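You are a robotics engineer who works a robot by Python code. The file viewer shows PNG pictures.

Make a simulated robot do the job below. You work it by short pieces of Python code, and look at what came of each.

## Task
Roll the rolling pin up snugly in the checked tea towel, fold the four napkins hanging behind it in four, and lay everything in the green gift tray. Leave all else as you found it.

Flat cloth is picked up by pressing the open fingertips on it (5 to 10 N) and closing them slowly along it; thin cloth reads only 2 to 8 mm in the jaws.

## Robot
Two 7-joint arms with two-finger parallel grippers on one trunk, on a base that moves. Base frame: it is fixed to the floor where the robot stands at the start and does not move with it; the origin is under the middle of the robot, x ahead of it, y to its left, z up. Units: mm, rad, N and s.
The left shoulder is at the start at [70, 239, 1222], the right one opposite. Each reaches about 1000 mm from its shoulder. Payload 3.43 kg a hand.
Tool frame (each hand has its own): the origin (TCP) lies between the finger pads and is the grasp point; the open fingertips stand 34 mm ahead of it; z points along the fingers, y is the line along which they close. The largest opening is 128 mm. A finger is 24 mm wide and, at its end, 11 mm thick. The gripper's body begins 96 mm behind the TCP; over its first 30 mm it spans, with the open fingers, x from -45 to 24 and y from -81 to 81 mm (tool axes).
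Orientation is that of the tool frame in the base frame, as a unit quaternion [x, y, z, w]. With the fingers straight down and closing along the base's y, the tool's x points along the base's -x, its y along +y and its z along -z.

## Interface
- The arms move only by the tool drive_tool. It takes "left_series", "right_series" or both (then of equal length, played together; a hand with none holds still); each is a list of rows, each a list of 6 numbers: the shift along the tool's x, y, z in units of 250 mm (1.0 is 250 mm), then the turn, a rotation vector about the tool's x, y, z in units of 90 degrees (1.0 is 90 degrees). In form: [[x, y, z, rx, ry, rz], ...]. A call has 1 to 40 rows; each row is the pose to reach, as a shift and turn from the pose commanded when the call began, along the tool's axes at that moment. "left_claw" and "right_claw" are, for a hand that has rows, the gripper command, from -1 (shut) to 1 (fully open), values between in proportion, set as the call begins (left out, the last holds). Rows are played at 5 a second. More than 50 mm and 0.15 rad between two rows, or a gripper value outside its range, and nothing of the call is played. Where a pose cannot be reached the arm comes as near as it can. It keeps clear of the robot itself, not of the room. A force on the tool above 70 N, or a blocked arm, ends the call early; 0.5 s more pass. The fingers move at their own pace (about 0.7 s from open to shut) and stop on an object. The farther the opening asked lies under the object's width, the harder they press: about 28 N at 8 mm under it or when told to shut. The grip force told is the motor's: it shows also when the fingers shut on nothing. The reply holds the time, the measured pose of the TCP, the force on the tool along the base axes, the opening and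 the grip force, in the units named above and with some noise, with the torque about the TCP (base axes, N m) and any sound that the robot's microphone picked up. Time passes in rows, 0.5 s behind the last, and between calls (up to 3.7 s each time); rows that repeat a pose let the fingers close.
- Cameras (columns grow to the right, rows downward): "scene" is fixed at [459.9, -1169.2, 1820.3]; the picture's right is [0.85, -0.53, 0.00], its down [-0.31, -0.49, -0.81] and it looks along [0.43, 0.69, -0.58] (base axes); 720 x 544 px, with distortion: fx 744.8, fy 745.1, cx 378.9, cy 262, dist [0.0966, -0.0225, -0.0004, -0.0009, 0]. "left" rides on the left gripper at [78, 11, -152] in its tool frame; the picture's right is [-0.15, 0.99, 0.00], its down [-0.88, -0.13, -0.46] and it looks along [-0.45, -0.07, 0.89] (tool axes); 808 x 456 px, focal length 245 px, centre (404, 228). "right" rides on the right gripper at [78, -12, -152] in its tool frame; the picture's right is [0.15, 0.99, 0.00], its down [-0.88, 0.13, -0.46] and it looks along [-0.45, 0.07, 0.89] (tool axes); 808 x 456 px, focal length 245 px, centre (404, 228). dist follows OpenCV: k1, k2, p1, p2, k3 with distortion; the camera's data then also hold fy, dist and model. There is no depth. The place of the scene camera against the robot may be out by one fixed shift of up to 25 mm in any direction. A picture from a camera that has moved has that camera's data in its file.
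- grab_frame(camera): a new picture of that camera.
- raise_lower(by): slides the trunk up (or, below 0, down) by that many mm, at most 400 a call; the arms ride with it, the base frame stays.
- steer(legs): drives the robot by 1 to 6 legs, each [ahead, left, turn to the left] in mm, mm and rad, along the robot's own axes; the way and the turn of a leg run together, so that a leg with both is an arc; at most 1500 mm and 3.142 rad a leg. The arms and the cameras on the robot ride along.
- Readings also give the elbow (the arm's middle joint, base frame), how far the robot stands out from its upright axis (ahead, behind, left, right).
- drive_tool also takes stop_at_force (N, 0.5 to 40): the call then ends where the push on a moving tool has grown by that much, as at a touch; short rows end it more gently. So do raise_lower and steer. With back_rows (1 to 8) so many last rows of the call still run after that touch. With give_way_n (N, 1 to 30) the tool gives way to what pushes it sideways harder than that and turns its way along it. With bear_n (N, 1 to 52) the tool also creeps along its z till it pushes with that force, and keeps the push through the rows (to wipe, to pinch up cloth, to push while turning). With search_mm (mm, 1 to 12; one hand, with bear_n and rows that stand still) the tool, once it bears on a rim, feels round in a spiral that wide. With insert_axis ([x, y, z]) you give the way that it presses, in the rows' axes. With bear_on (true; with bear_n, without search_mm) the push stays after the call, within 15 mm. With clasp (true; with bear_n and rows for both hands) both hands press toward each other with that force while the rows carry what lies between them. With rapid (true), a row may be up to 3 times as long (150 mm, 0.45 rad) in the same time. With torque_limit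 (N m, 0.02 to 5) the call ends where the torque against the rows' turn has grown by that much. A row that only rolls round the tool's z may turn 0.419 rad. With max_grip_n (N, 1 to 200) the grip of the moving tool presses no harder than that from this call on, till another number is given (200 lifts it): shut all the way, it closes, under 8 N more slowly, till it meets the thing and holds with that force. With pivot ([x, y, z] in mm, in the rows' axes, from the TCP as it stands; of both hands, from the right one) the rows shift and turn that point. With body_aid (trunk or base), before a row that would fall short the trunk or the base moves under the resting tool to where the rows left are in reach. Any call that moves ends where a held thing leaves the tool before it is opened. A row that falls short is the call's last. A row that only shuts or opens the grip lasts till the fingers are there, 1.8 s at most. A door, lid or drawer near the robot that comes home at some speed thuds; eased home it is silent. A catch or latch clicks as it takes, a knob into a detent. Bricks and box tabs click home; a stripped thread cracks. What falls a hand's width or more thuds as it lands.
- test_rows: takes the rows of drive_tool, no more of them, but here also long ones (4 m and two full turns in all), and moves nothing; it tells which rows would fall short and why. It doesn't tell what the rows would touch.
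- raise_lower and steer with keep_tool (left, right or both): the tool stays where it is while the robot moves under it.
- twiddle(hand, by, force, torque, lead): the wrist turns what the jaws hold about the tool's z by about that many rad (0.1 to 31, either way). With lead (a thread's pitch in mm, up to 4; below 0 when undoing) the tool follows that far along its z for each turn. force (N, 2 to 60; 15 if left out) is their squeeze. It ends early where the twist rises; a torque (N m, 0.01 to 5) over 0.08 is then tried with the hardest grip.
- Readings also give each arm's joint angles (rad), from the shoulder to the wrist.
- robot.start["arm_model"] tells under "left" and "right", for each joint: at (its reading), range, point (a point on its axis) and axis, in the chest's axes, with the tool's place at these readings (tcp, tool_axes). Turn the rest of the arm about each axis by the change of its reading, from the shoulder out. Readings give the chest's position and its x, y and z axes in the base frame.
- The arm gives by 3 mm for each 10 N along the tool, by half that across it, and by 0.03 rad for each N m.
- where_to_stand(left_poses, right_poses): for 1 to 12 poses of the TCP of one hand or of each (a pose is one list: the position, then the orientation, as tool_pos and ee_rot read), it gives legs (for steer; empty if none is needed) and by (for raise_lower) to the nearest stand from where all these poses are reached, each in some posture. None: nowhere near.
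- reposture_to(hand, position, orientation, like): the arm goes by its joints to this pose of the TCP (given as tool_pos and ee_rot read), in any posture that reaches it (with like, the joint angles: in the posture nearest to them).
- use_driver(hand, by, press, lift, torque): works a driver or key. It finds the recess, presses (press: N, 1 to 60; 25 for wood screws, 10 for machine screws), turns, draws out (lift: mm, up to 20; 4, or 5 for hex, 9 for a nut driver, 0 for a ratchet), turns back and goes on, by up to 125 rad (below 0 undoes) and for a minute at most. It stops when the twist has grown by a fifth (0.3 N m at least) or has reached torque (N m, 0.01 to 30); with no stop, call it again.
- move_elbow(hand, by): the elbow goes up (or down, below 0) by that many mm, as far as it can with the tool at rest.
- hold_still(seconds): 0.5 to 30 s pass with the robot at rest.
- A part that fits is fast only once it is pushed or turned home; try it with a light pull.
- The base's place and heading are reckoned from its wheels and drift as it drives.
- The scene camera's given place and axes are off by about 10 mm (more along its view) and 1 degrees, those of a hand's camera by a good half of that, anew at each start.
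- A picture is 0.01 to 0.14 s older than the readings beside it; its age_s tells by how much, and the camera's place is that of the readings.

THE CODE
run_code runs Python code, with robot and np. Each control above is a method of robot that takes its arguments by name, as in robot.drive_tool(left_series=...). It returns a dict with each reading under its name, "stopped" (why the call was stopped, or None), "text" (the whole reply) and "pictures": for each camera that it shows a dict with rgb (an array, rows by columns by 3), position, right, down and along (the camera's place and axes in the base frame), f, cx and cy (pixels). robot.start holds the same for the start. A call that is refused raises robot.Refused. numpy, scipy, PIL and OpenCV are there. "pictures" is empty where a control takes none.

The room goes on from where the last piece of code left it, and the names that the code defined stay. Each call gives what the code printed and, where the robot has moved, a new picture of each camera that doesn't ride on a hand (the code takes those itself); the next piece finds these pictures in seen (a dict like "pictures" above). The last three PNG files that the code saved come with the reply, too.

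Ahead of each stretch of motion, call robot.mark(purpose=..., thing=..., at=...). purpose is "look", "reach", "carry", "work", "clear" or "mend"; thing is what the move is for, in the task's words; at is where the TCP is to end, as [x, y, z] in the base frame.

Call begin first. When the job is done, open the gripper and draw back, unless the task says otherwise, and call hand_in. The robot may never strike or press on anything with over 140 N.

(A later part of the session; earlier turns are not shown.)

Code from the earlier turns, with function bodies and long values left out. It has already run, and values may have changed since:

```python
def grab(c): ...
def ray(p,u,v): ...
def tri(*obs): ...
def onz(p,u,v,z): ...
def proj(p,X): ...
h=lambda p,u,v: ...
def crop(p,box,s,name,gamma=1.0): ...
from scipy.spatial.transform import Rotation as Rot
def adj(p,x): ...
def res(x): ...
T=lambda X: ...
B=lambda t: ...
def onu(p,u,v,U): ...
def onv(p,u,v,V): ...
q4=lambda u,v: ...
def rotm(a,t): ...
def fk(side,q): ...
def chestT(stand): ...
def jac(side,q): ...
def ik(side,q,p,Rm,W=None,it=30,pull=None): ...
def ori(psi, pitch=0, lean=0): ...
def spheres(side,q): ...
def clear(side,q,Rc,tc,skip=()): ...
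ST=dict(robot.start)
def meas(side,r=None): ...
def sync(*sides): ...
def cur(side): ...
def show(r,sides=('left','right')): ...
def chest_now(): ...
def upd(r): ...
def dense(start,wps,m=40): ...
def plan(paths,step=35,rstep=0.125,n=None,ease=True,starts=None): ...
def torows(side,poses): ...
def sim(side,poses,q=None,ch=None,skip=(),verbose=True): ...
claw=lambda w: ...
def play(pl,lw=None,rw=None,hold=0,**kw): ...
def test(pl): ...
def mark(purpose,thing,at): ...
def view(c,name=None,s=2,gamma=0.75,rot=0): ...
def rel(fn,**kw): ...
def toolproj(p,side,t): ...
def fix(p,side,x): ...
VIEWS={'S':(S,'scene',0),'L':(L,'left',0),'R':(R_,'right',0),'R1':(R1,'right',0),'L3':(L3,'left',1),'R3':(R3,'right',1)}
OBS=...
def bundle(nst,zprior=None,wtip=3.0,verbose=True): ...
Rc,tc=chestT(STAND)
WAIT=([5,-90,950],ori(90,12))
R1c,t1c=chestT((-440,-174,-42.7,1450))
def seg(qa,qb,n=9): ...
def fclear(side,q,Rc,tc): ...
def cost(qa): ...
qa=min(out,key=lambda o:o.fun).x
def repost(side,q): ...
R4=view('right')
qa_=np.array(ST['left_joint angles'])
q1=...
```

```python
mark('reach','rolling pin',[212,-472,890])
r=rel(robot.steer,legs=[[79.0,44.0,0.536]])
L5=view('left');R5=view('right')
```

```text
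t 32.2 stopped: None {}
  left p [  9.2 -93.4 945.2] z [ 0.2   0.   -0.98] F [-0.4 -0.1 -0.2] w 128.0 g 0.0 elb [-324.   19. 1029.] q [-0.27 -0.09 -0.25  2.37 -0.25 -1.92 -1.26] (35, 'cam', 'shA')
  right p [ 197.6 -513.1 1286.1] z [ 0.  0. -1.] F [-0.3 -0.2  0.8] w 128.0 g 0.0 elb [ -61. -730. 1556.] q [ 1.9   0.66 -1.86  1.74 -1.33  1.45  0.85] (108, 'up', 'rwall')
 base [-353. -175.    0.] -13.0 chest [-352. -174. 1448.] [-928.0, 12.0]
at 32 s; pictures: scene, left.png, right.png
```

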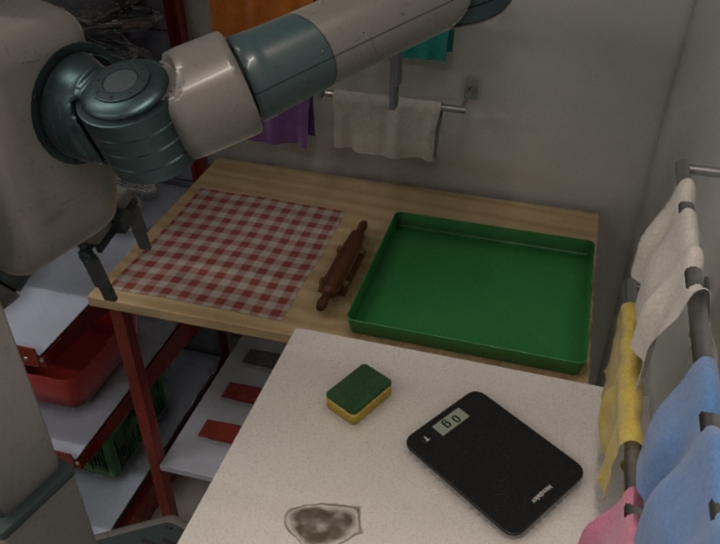

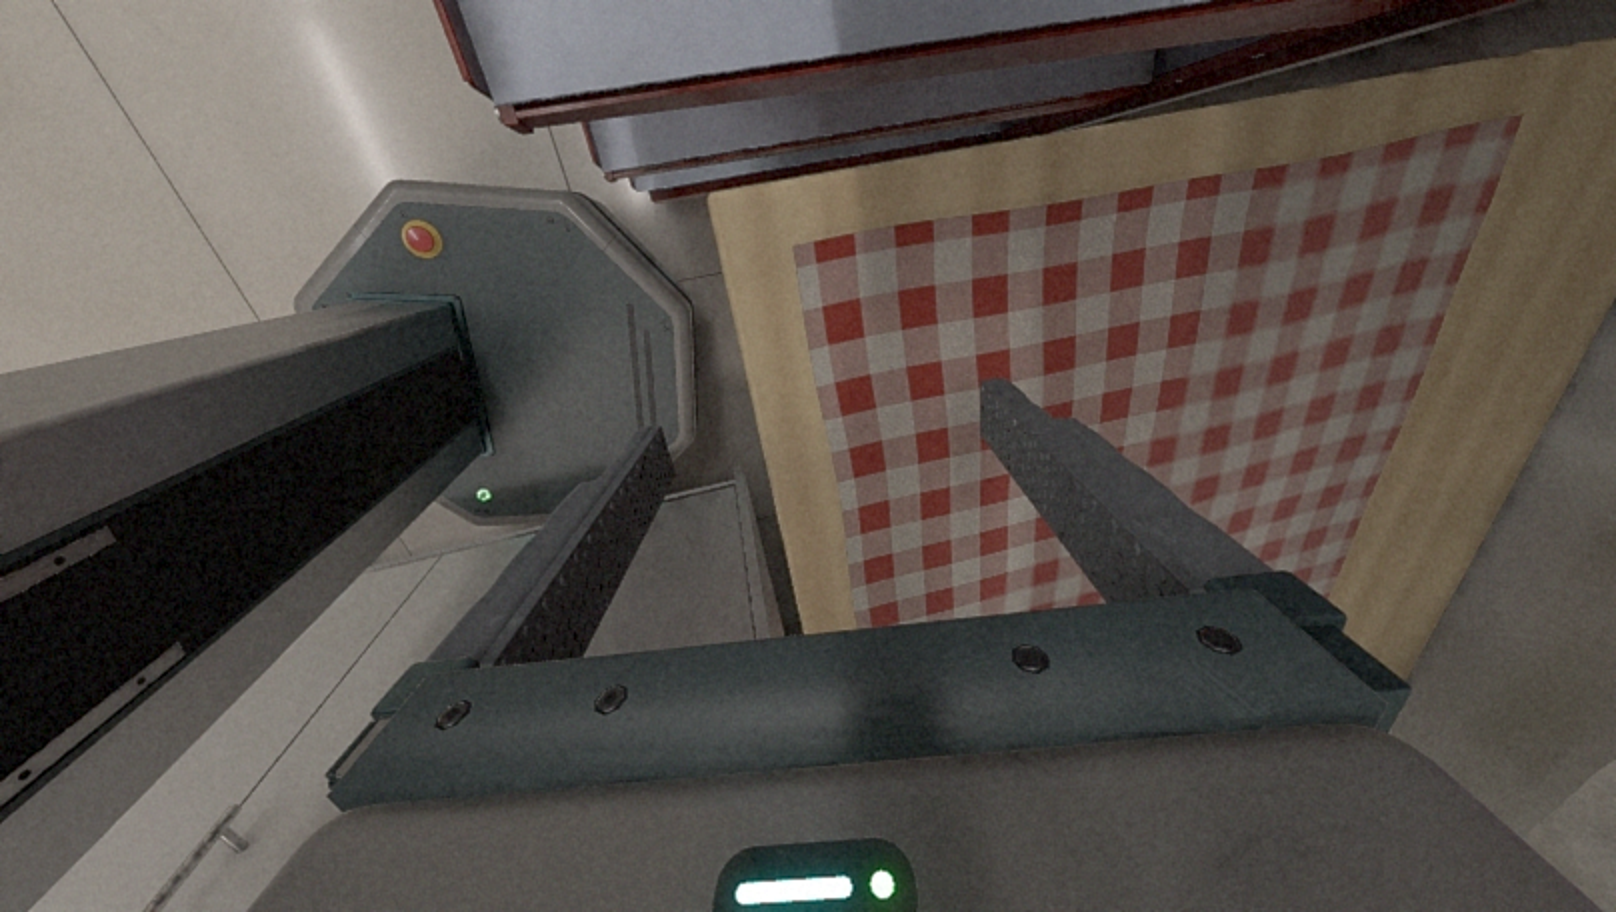

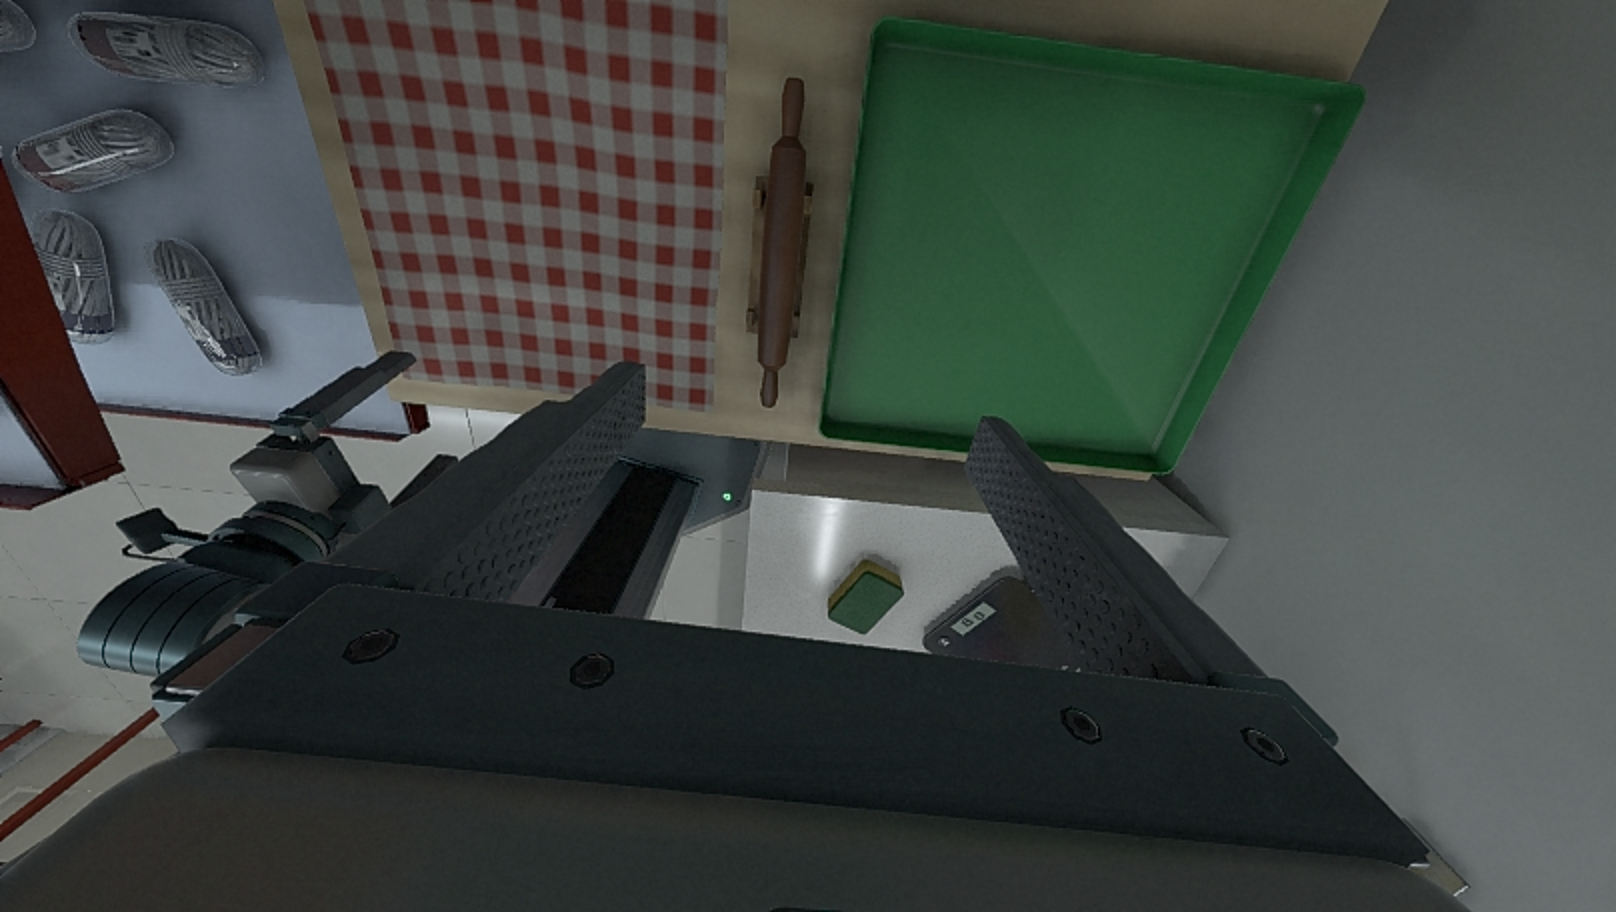

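```python
VIEWS.update({'R4':(R4,'right',1),'L5':(L5,'left',2),'R5':(R5,'right',2)})
OBS['tFL']+=[('L5',708,196),('R4',232,412)];OBS['wFL']+=[('L5',793,246),('R4',237,398)];OBS['wBL']+=[('L5',1522,115)]
OBS['wFR']+=[('R5',712,411),('R4',469,269)];OBS['cc']+=[('R5',750,490),('R4',531,318)]
OBS['pinF']+=[('R5',769,403),('R4',488,215)];OBS['pinB']=[('R5',794,82),('S',727,447)]
OBS['trayFL']+=[('R5',822,434),('R4',557,211)];OBS['trayBL']+=[('R5',877,20)];OBS['trayFR']+=[('R5',1171,473)];OBS['trayBR']=[('R5',1362,88),('S',1187,485)]
OBS['top']+=[('L5',500,112),('R5',405,437)];OBS['mid']+=[('L5',607,178)]
XB,PT,CAM=bundle(3,wtip=6)
for n in PT:print(n,T(PT[n]).round(0),[tuple((proj(CAM[c],PT[n])*2+.5-[u,v]).round(0).astype(int).tolist()) for c,u,v in OBS[n]])
print('shelfA corner',onv(*h(CAM['R5'],78,487),55).round(0),onv(*h(CAM['R5'],122,467),55).round(0))
pc=(T(PT['pinF'])+T(PT['pinB']))/2;print(pc)
pl=plan({'right':[([pc[0],pc[1],1010],ori(0))]},step=45);sim('right',pl['right'])
mark('reach','rolling pin',[pc[0],pc[1],893])
r=play(pl,rw=84)
R6=view('right')
```

```text
cost 38.1 z 850.7
S [-13.716 -16.733   3.277  -0.013   0.007  -0.007] 
L [ 2.035 -3.431 -0.395  0.009  0.016  0.001] 
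R [-5.254 -0.419  8.459  0.008 -0.003 -0.013] 
odo [-2.288  8.701 -0.011  0.643 -4.401 -0.006]
tFL [ -6.   1. 850.] [(-1, 1), (-2, -1), (1, 1), (-2, -1), (1, 0), (10, 15)]
wFL [ 26. -25. 851.] [(0, 0), (1, 0), (-1, 0), (3, -1), (0, 0), (-4, 0)]
wBL [445. -28. 851.] [(1, -1), (-1, -1), (0, 0)]
wFR [  25. -404.  851.] [(0, 2), (0, 1), (-1, -2), (-1, 1), (1, 2)]
tBL [601.  -0. 851.] [(1, 0), (0, -1)]
wBR [ 440. -406.  851.] [(-1, 1), (0, 1)]
cc [ -49. -467.  908.] [(0, -2), (0, -1), (0, 0), (0, -1), (2, 0), (0, 3)]
pinF [  52. -476.  878.] [(-1, 1), (1, 2), (-2, 0), (-1, 2), (2, 3)]
trayFL [  26. -546.  890.] [(1, 0), (0, -1), (1, 0), (1, 2), (0, 3)]
trayBL [ 419. -543.  882.] [(-1, 1), (-2, 1), (-1, -1)]
trayFR [  25. -987.  885.] [(-1, -2), (2, -2), (-1, -2)]
low [-105.   69.  133.] [(0, 0), (0, 0)]
top [-105.   62.  755.] [(4, 2), (-8, 0), (5, -7), (-4, 1), (9, -2)]
leg [ 22. -47.  23.] [(2, -1), (2, -1)]
mid [-105.   63.  418.] [(-4, 1), (-1, 1), (-1, 0), (-1, -1)]
pinB [ 369. -476.  874.] [(-1, 0), (1, 0)]
trayBR [ 420. -987.  880.] [(0, 0), (0, 0)]
shelfA corner [   7.   55. 1097.] [   9.   55. 1067.]
[ 210.63787208 -475.98618311  875.99164169]
 sim right 8 q [ 1.49  0.5  -2.01  1.57 -1.65  1.1   0.87] elb [  -6. -684. 1402.] err 0 lim 0.56 (110, 'up', 'rwall')
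t 34.8 stopped: None {}
  right p [ 210.9 -475.8 1009.7] z [-0. -0. -1.] F [ 0.7 -0.8  0.6] w 83.8 g 0.1 elb [  -7. -686. 1400.] q [ 1.48  0.51 -1.99  1.59 -1.67  1.11  0.9 ] (152, 'up', 'rwall')
at 35 s; pictures: scene, right.png
```

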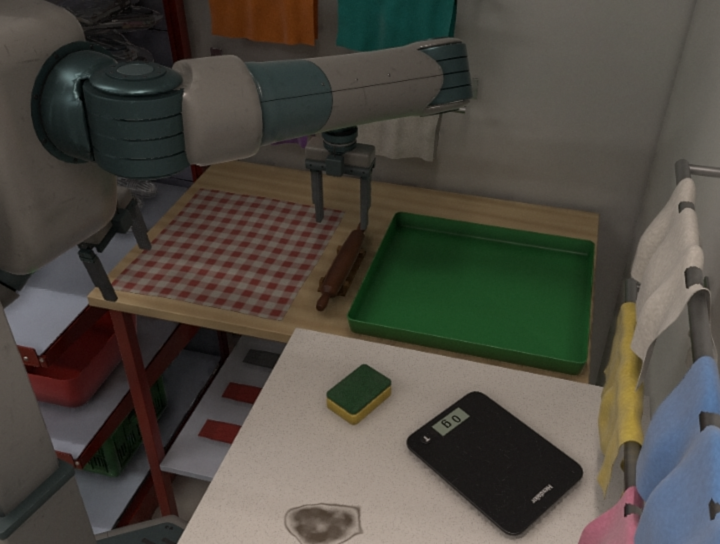

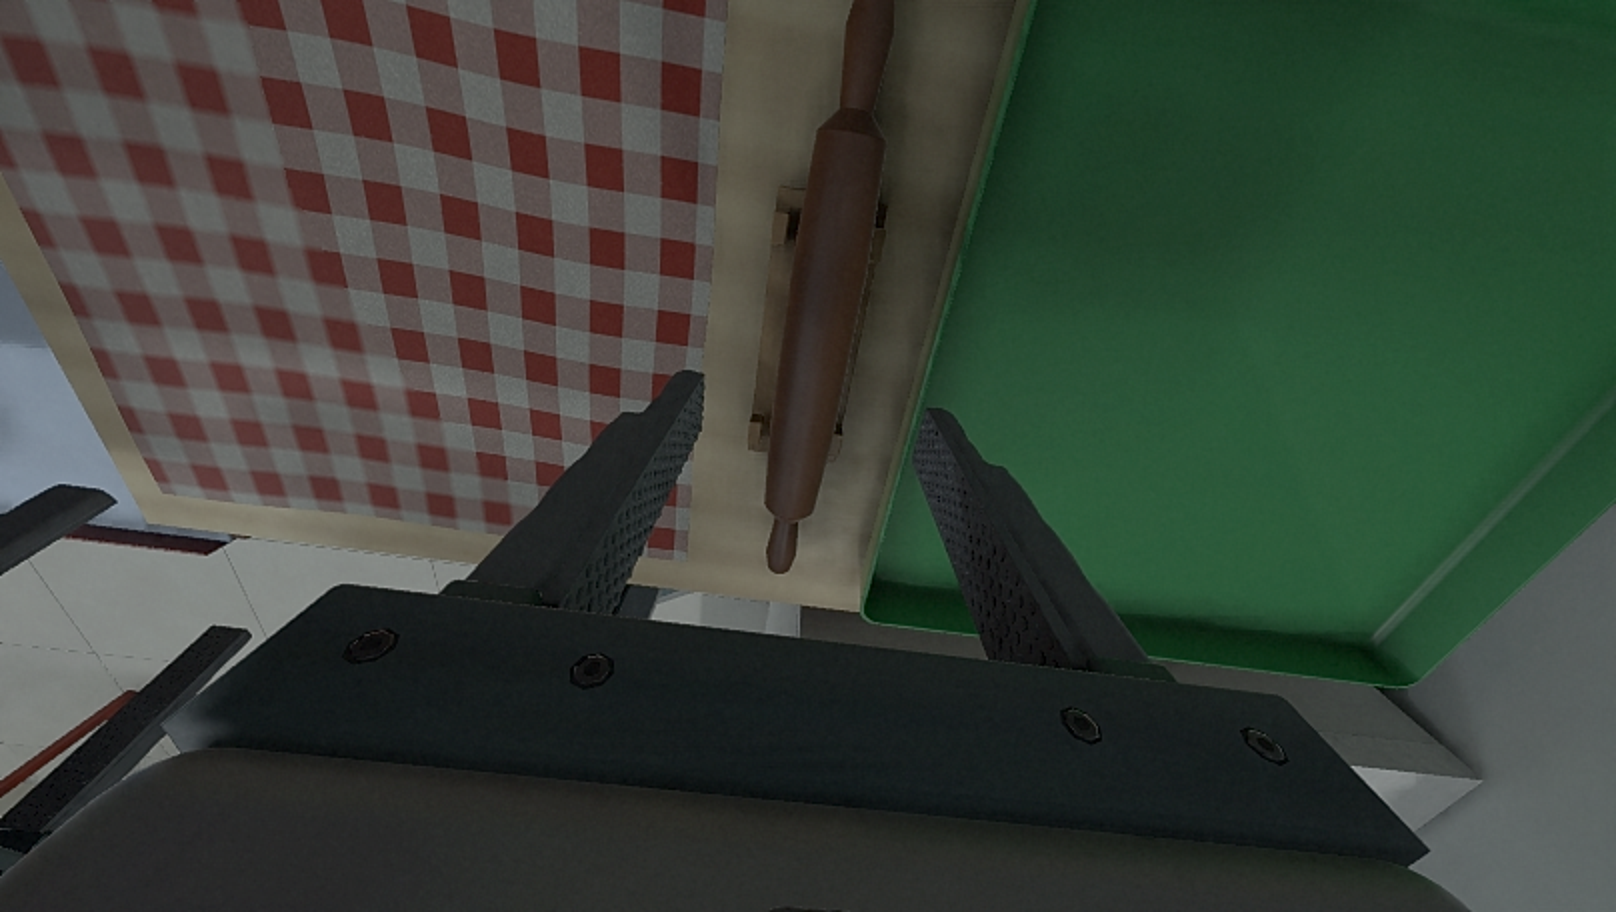

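```python
VIEWS['R6']=(R6,'right',2)
OBS['tFL']=[o for o in OBS['tFL'] if o[0]!='R4']
OBS['wFL']+=[('R6',161,492)];OBS['wFR']+=[('R6',687,560)];OBS['pinF']+=[('R6',780,568)];OBS['trayFL']+=[('R6',863,619)];OBS['trayFR']+=[('R6',1416,685)];OBS['cc']+=[('R6',799,636)]
OBS['neckB']=[('R6',856,110),('R5',790,137)];OBS['neckF']=[('R6',787,518),('R5',771,369),('L3',688,183),('R3',205,143)]
OBS['crBL']=[('R6',777,187)];del OBS['crBL']
XB,PT,CAM=bundle(3,wtip=6)
for n in PT:print(n,T(PT[n]).round(0),[tuple((proj(CAM[c],PT[n])*2+.5-[u,v]).round(0).astype(int).tolist()) for c,u,v in OBS[n]])
c=CAM['R6']
for z in(876,):
  for n,(u,v) in dict(midL=(792,290),midR=(866,298),backL=(818,130),backR=(886,138),frontL=(766,505),frontR=(811,510),hL=(846,30),hR=(893,35)).items():print(n,T(onz(*h(c,u,v),z)).round(1))
print([T(onz(*h(c,u,v),858)).round(0) for u,v in[(778,187),(886,200),(749,447),(840,460)]])
crop(R6,(350,30,480,300),5,'a.png',0.55)
```

```text
cost 82.3 z 850.4
S [-10.559 -18.598   3.765  -0.013   0.008  -0.006] 
L [ 2.072 -3.286  0.031  0.008  0.014 -0.   ] 
R [-5.193 -0.327  8.558  0.008 -0.002 -0.011] 
odo [-1.976  6.131 -0.007  0.646 -2.812 -0.009]
tFL [ -6.   0. 850.] [(-1, 1), (-3, -1), (1, 0), (-2, 0), (1, 1)]
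wFL [ 27. -25. 851.] [(0, 0), (1, 0), (0, 0), (2, -1), (0, -1), (-2, 2), (0, 1)]
wBL [446. -29. 851.] [(1, -1), (-1, -1), (0, 0)]
wFR [  26. -405.  850.] [(0, 2), (0, 1), (0, -1), (1, 0), (1, 2), (-2, -1)]
tBL [602.  -0. 850.] [(1, 0), (0, -1)]
wBR [ 441. -408.  850.] [(0, 1), (0, 0)]
cc [ -47. -468.  907.] [(0, -2), (0, -1), (0, 0), (1, -3), (4, -2), (0, 1), (-51, 58)]
pinF [  53. -477.  878.] [(-2, 1), (0, 2), (-2, 0), (0, 2), (2, 3), (-1, -1)]
trayFL [  26. -546.  889.] [(1, -1), (-1, -1), (0, 0), (1, 2), (-1, 4), (5, -1)]
trayBL [ 419. -544.  883.] [(-1, 1), (-2, 1), (0, -1)]
trayFR [  25. -988.  886.] [(-3, 0), (1, -2), (1, -1), (-2, -2)]
low [-105.   68.  133.] [(0, 0), (0, 0)]
top [-104.   61.  755.] [(4, 3), (-8, 0), (8, -5), (-3, 1), (10, -1)]
leg [ 23. -47.  22.] [(2, -1), (2, -1)]
mid [-104.   62.  420.] [(-4, 2), (-2, 0), (0, 1), (-1, -1)]
pinB [ 369. -477.  875.] [(0, 0), (1, 0)]
trayBR [ 419. -987.  881.] [(0, 0), (-1, 0)]
neckB [ 325. -478.  882.] [(0, 0), (0, 1)]
neckF [  98. -478.  880.] [(2, -1), (1, 1), (1, 1), (-1, 3)]
midL [ 241.8 -460.   876. ]
midR [ 243.9 -500.4  876. ]
backL [ 315.5 -462.2  876. ]
backR [ 317.3 -494.6  876. ]
frontL [ 102.7 -461.9  876. ]
frontR [ 103.5 -492.3  876. ]
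hL [ 353.7 -468.3  876. ]
hR [ 355.1 -489.1  876. ]
[array([ 289., -445.,  858.]), array([ 292., -503.,  858.]), array([ 135., -445.,  858.]), array([ 135., -507.,  858.])]
at 35 s; pictures: a.png
```

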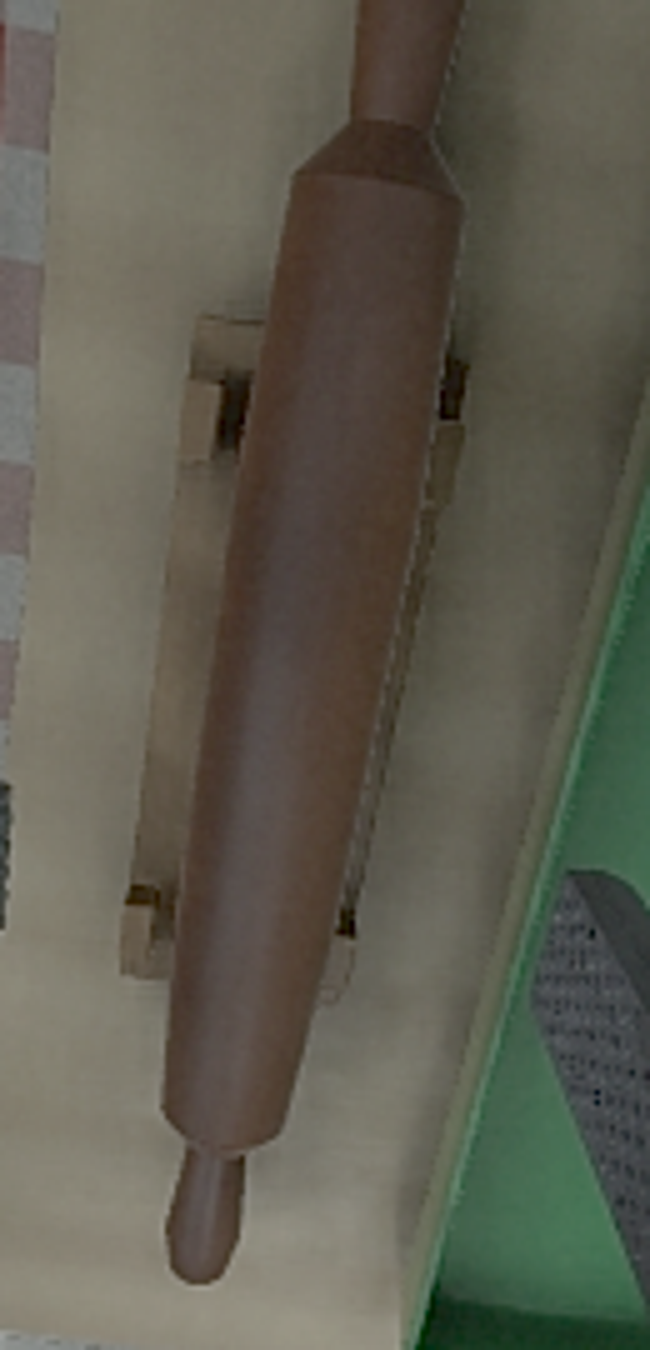

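```python
OBS['cc']=[o for o in OBS['cc'] if o[0]!='R6']
XB,PT,CAM=bundle(3,wtip=6,verbose=False)
def cam(c,p):
    return adj(p,XB[:6]) if c=='scene' else fix(p,c,XB[6:12] if c=='left' else XB[12:18])
mark('reach','rolling pin',[211,-478,900])
pl=plan({'right':[([211,-478,900],ori(0))]},step=30)
r=play(pl,rw=70)
here=lambda s,n=1:[cur(s)]*n
r=play({'right':here('right',3)},rw=0,max_grip_n=25)
R7=view('right')
```

```text
t 36.3 stopped: None {}
  right p [ 212.3 -477.9  900. ] z [-0. -0. -1.] F [-0.4 -0.3  0.6] w 69.8 g 0.1 elb [  -1. -657. 1330.] q [ 1.31  0.44 -2.02  1.38 -1.73  0.98  0.83] (91, 'body', 'tray')
t 37.8 stopped: None {}
  right p [ 212.3 -477.2  899.8] z [-0.   -0.01 -1.  ] F [ 0.2 -1.1  0.4] w 40.2 g 25.1 elb [  -1. -656. 1330.] q [ 1.31  0.43 -2.03  1.38 -1.74  0.99  0.84] (91, 'body', 'tray')
at 38 s; pictures: scene, right.png
```

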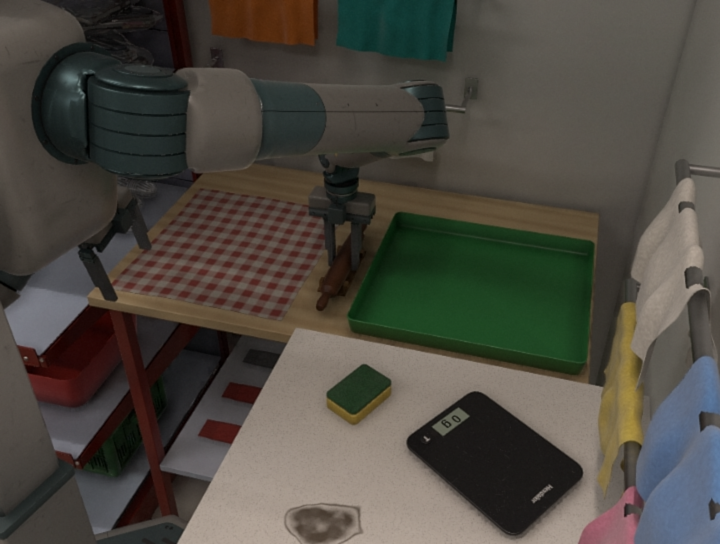

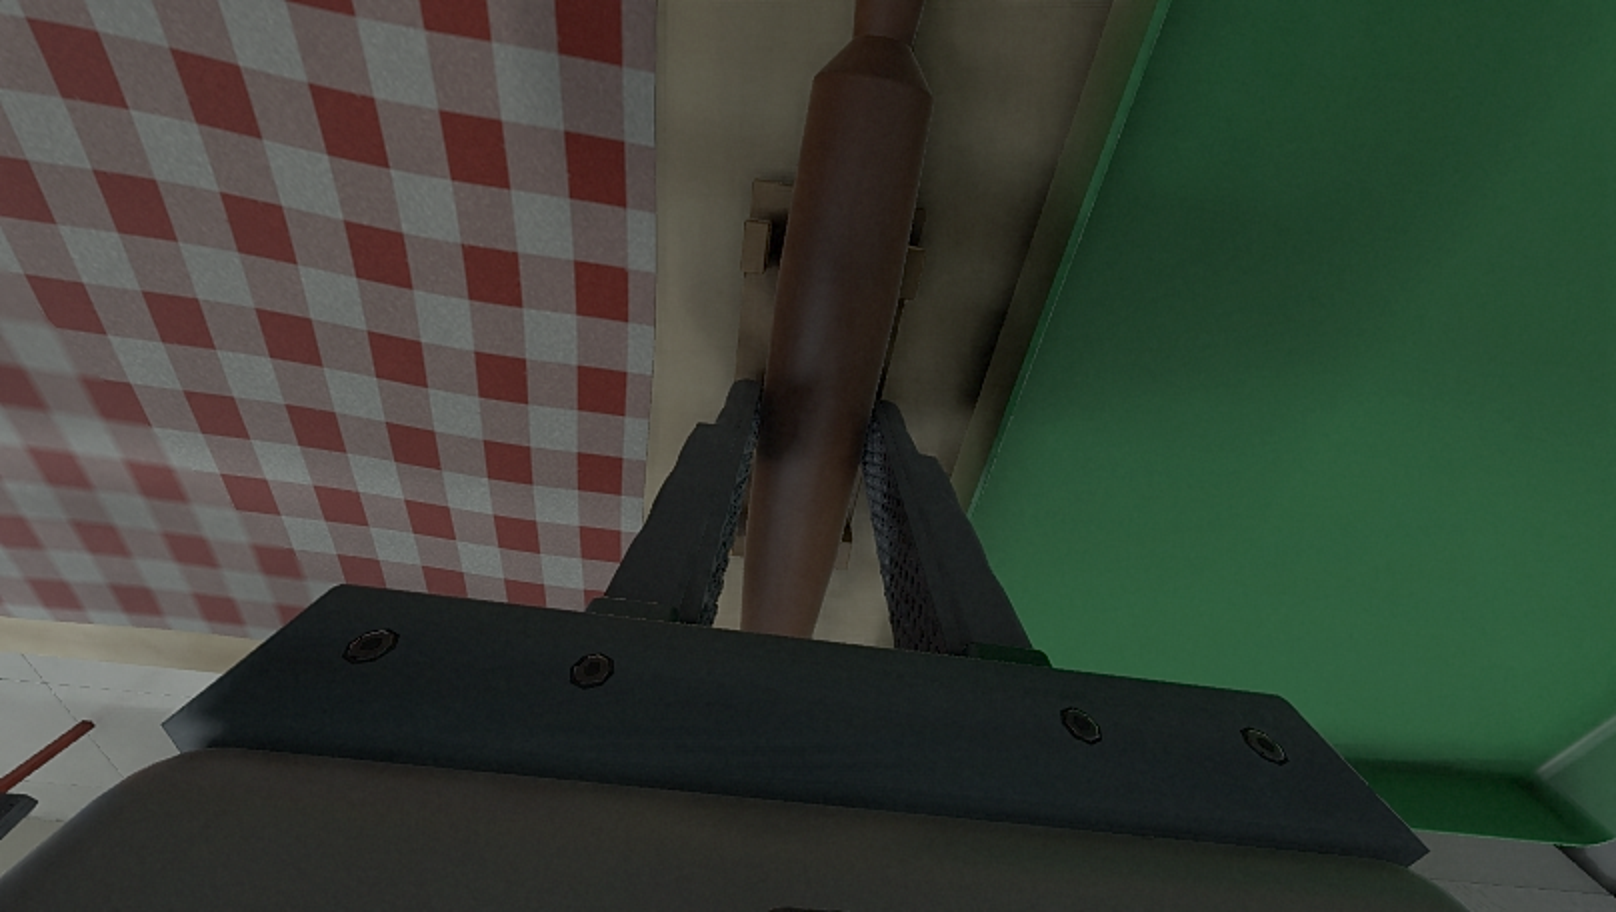

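```python
mark('carry','rolling pin',[147,-216,894])
pl=plan({'right':[([211,-478,940],ori(0)),([200,-420,950],ori(-35)),([172,-290,940],ori(-85)),([148,-216,910],ori(-90))]},step=30)
pl['left']=[cur('left')]*len(pl['right'])
sim('right',pl['right']);test(pl)
r=play(pl,lw=50)
R8=view('right');L8=view('left')
```

```text
sim right 17 q [ 1.19  0.07 -1.91  1.49 -1.94  1.2   2.9 ] elb [  44. -509. 1279.] err 0 lim 0.11 (102, 'body', 'tray')
every row is in reach
t 42.3 stopped: None {}
  right p [ 148.9 -214.5  909.7] z [-0. -0. -1.] F [ 0.3  0.2 -1.5] w 40.2 g 24.7 elb [  47. -507. 1282.] q [ 1.2   0.06 -1.92  1.5  -1.94  1.2   2.91] (140, 'body', 'table')
  left p [  9.8 -92.1 945. ] z [ 0.2  -0.   -0.98] F [-0.5  0.  -0.4] w 49.8 g 0.0 elb [-324.   19. 1029.] q [-0.27 -0.09 -0.25  2.37 -0.25 -1.93 -1.26] (34, 'cam', 'shA')
at 42 s; pictures: scene, right.png, left.png
```

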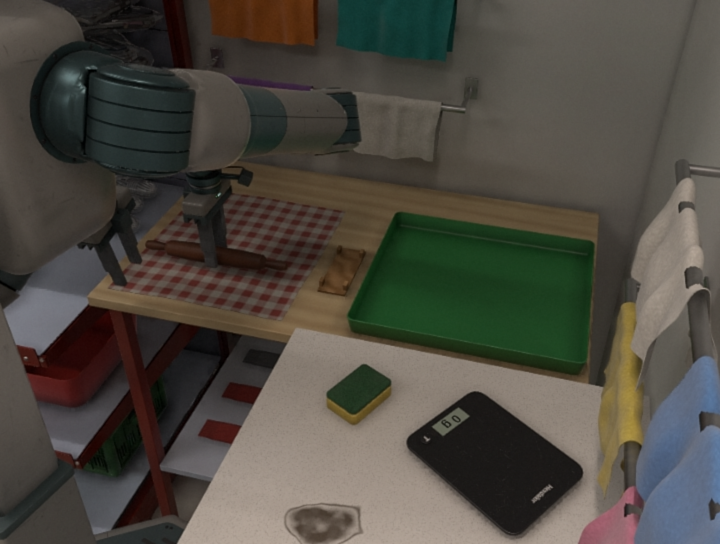

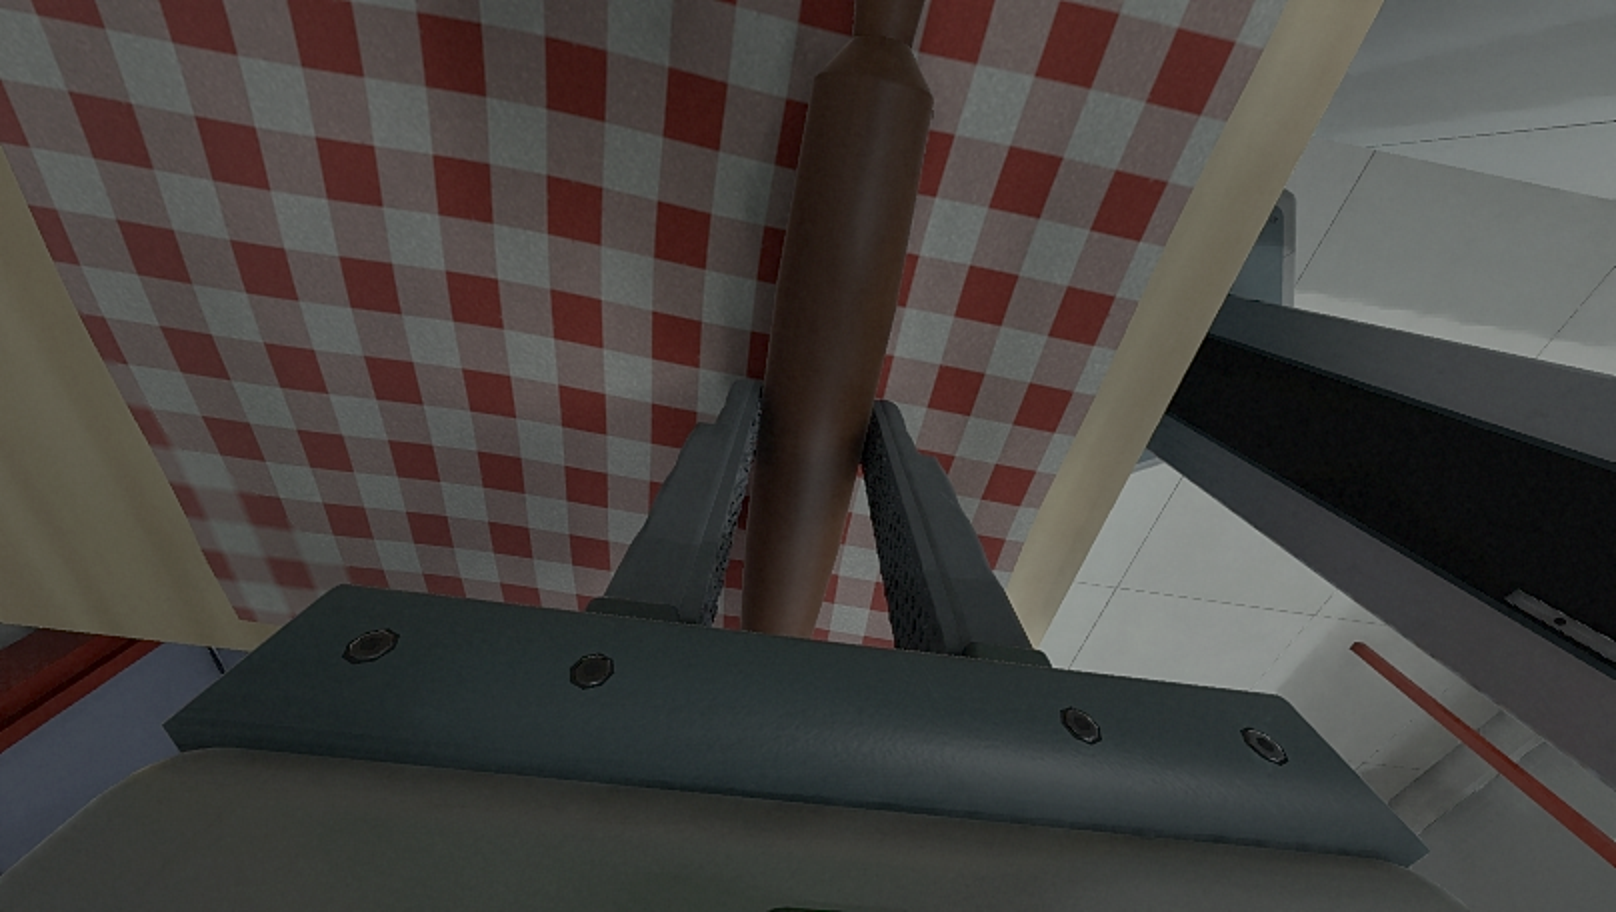

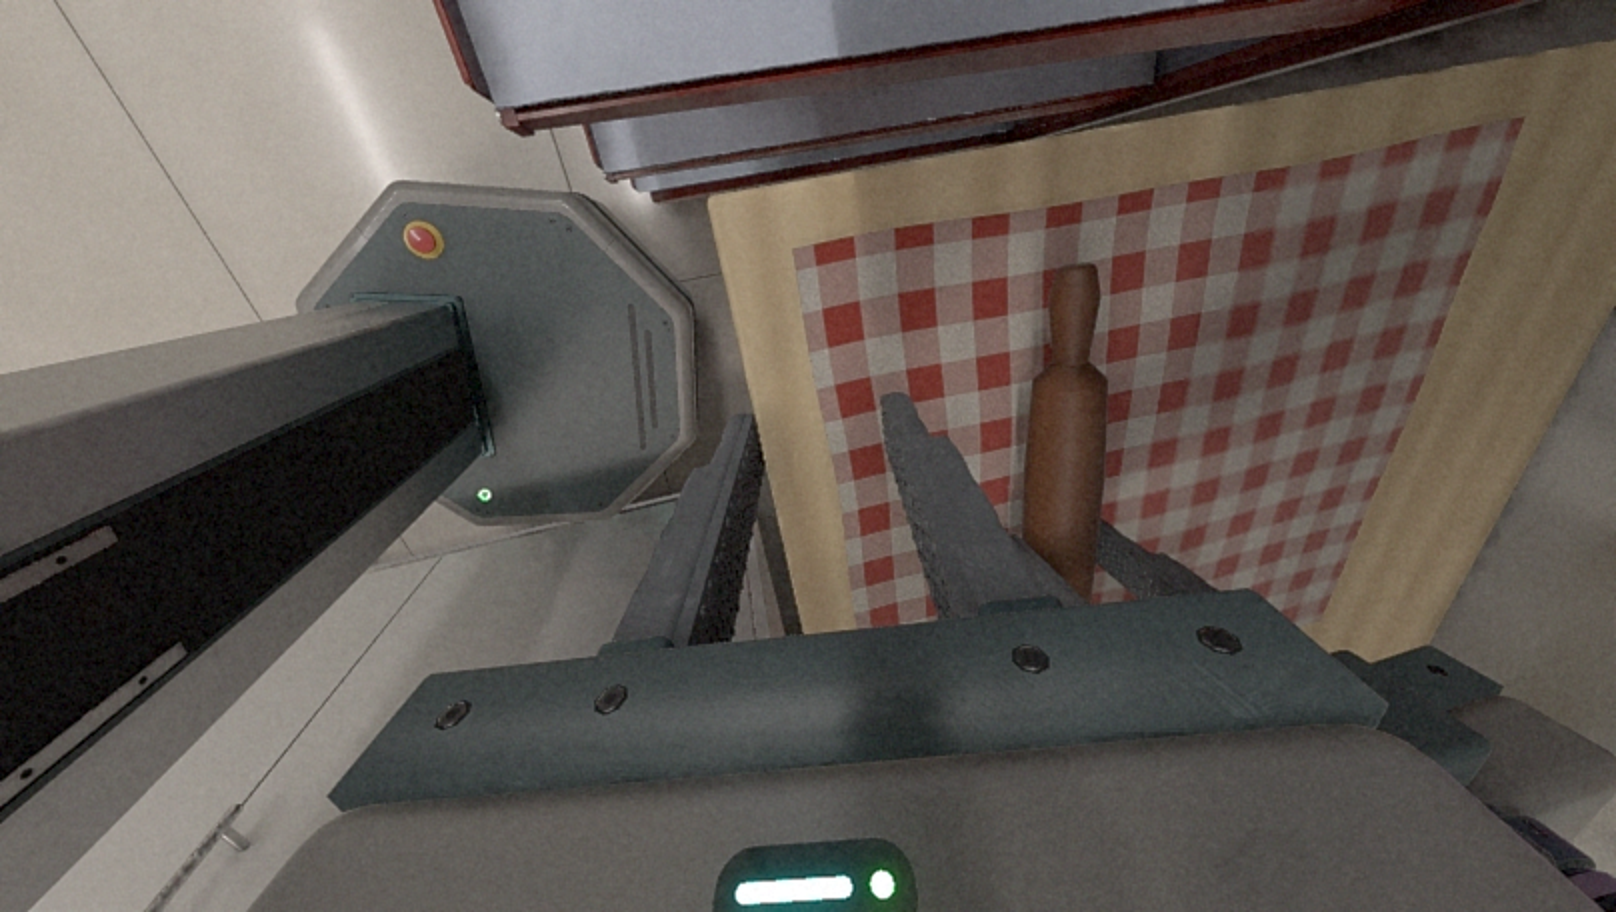

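```python
pl=plan({'right':[([148,-216,886],ori(-90))]},step=2.5,ease=False)
r=play(pl,stop_at_force=3.5)
print(r['text'][:200])
```

```text
t 44.5 stopped: stopped in row 8 (right hand): the force on the tool changed by as much as was asked; the commanded pose now lies on the row's line, as far along as the tool got {}
  right p [ 148.8 -215.8  894.8] z [-0. -0. -1.] F [ 0.3 -0.1 -1. ] w 40.2 g 24.9 elb [  43. -505. 1273.] q [ 1.18  0.06 -1.93  1.47 -1.96  1.18  2.9 ] (125, 'body', 'table')
clock: 44.5
left_tool_pos: [659.6, 90.9, 945.1]
left_ee_rot: [0.408, 0.907, 0.093, 0.04]
left_contact_force: [-0.4, -0.5, -0.4]
left_ft_torque: [0.1, -0.07, 0.01]
left_width: 49.8
left_grasp_force: 0.
at 44 s; pictures: scene
```

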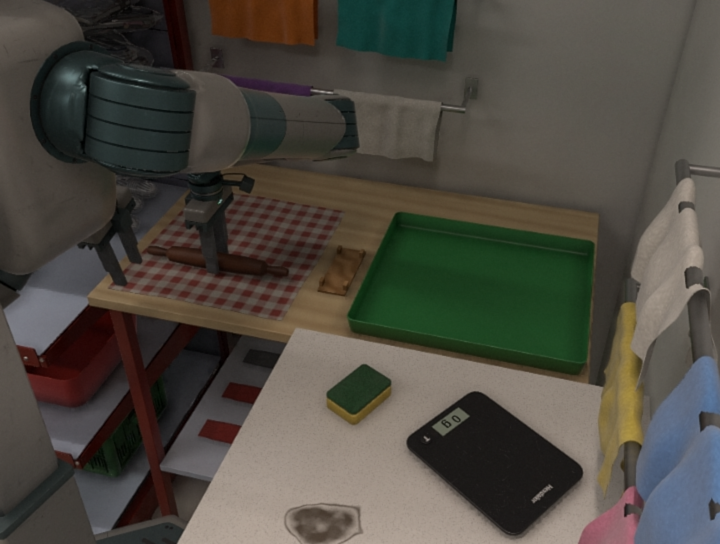

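```python
mark('clear','rolling pin',[148,-216,940])
r=play({'right':here('right',2)},rw=56)
mark('reach','checked tea towel',[53,-335,888])
p0=cur('right')[0]
pl=plan({'right':[([p0[0],p0[1],940],ori(-90)),([75,-325,940],ori(-90)),([53,-337,915],ori(-90))],
         'left':[([20,-92,943],ori(90,9)),([48,-93,930],ori(90,2)),([53,-93,915],ori(90))]},step=30)
sim('right',pl['right']);sim('left',pl['left']);test(pl)
r=play(pl,lw=40)
R9=view('right');L9=view('left')
```

```text
t 45.4 stopped: None {}
  right p [ 148.8 -215.2  894.3] z [-0. -0. -1.] F [-0.4  0.5  0.7] w 56.2 g 0.0 elb [  43. -504. 1272.] q [ 1.18  0.06 -1.93  1.46 -1.96  1.18  2.9 ] (125, 'body', 'table')
 sim right 9 q [ 1.16  0.42 -1.93  1.91 -2.13  1.24  3.  ] elb [ -18. -643. 1277.] err 0 lim 0.0 (136, 'body', 'table')
 sim left 9 q [-0.09 -0.3   0.03  2.13 -0.32 -2.01 -1.54] elb [-265.  -74. 1037.] err 8 lim 0.0 (32, 'cam', 'shA')
every row is in reach
t 48.3 stopped: stopped in row 1 (left hand): the arm was blocked (forearm on something outside); the commanded pose is now the measured one {}
  right p [ 149.6 -215.   894.2] z [-0. -0. -1.] F [ 0.4 -0.2  0.2] w 56.2 g 0.0 elb [  42. -504. 1272.] q [ 1.18  0.06 -1.93  1.46 -1.96  1.18  2.9 ] (124, 'body', 'table')
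  left p [  7.5 -92.5 944. ] z [ 0.2  -0.   -0.98] F [-0.5 -0.6 -0.1] w 49.8 g 0.1 elb [ -70.  235. 1099.] q [ 0.28  0.61 -1.1   2.37  0.33 -1.87 -0.11] (1, 'fore', 'shA')
at 48 s; pictures: scene, right.png, left.png
```

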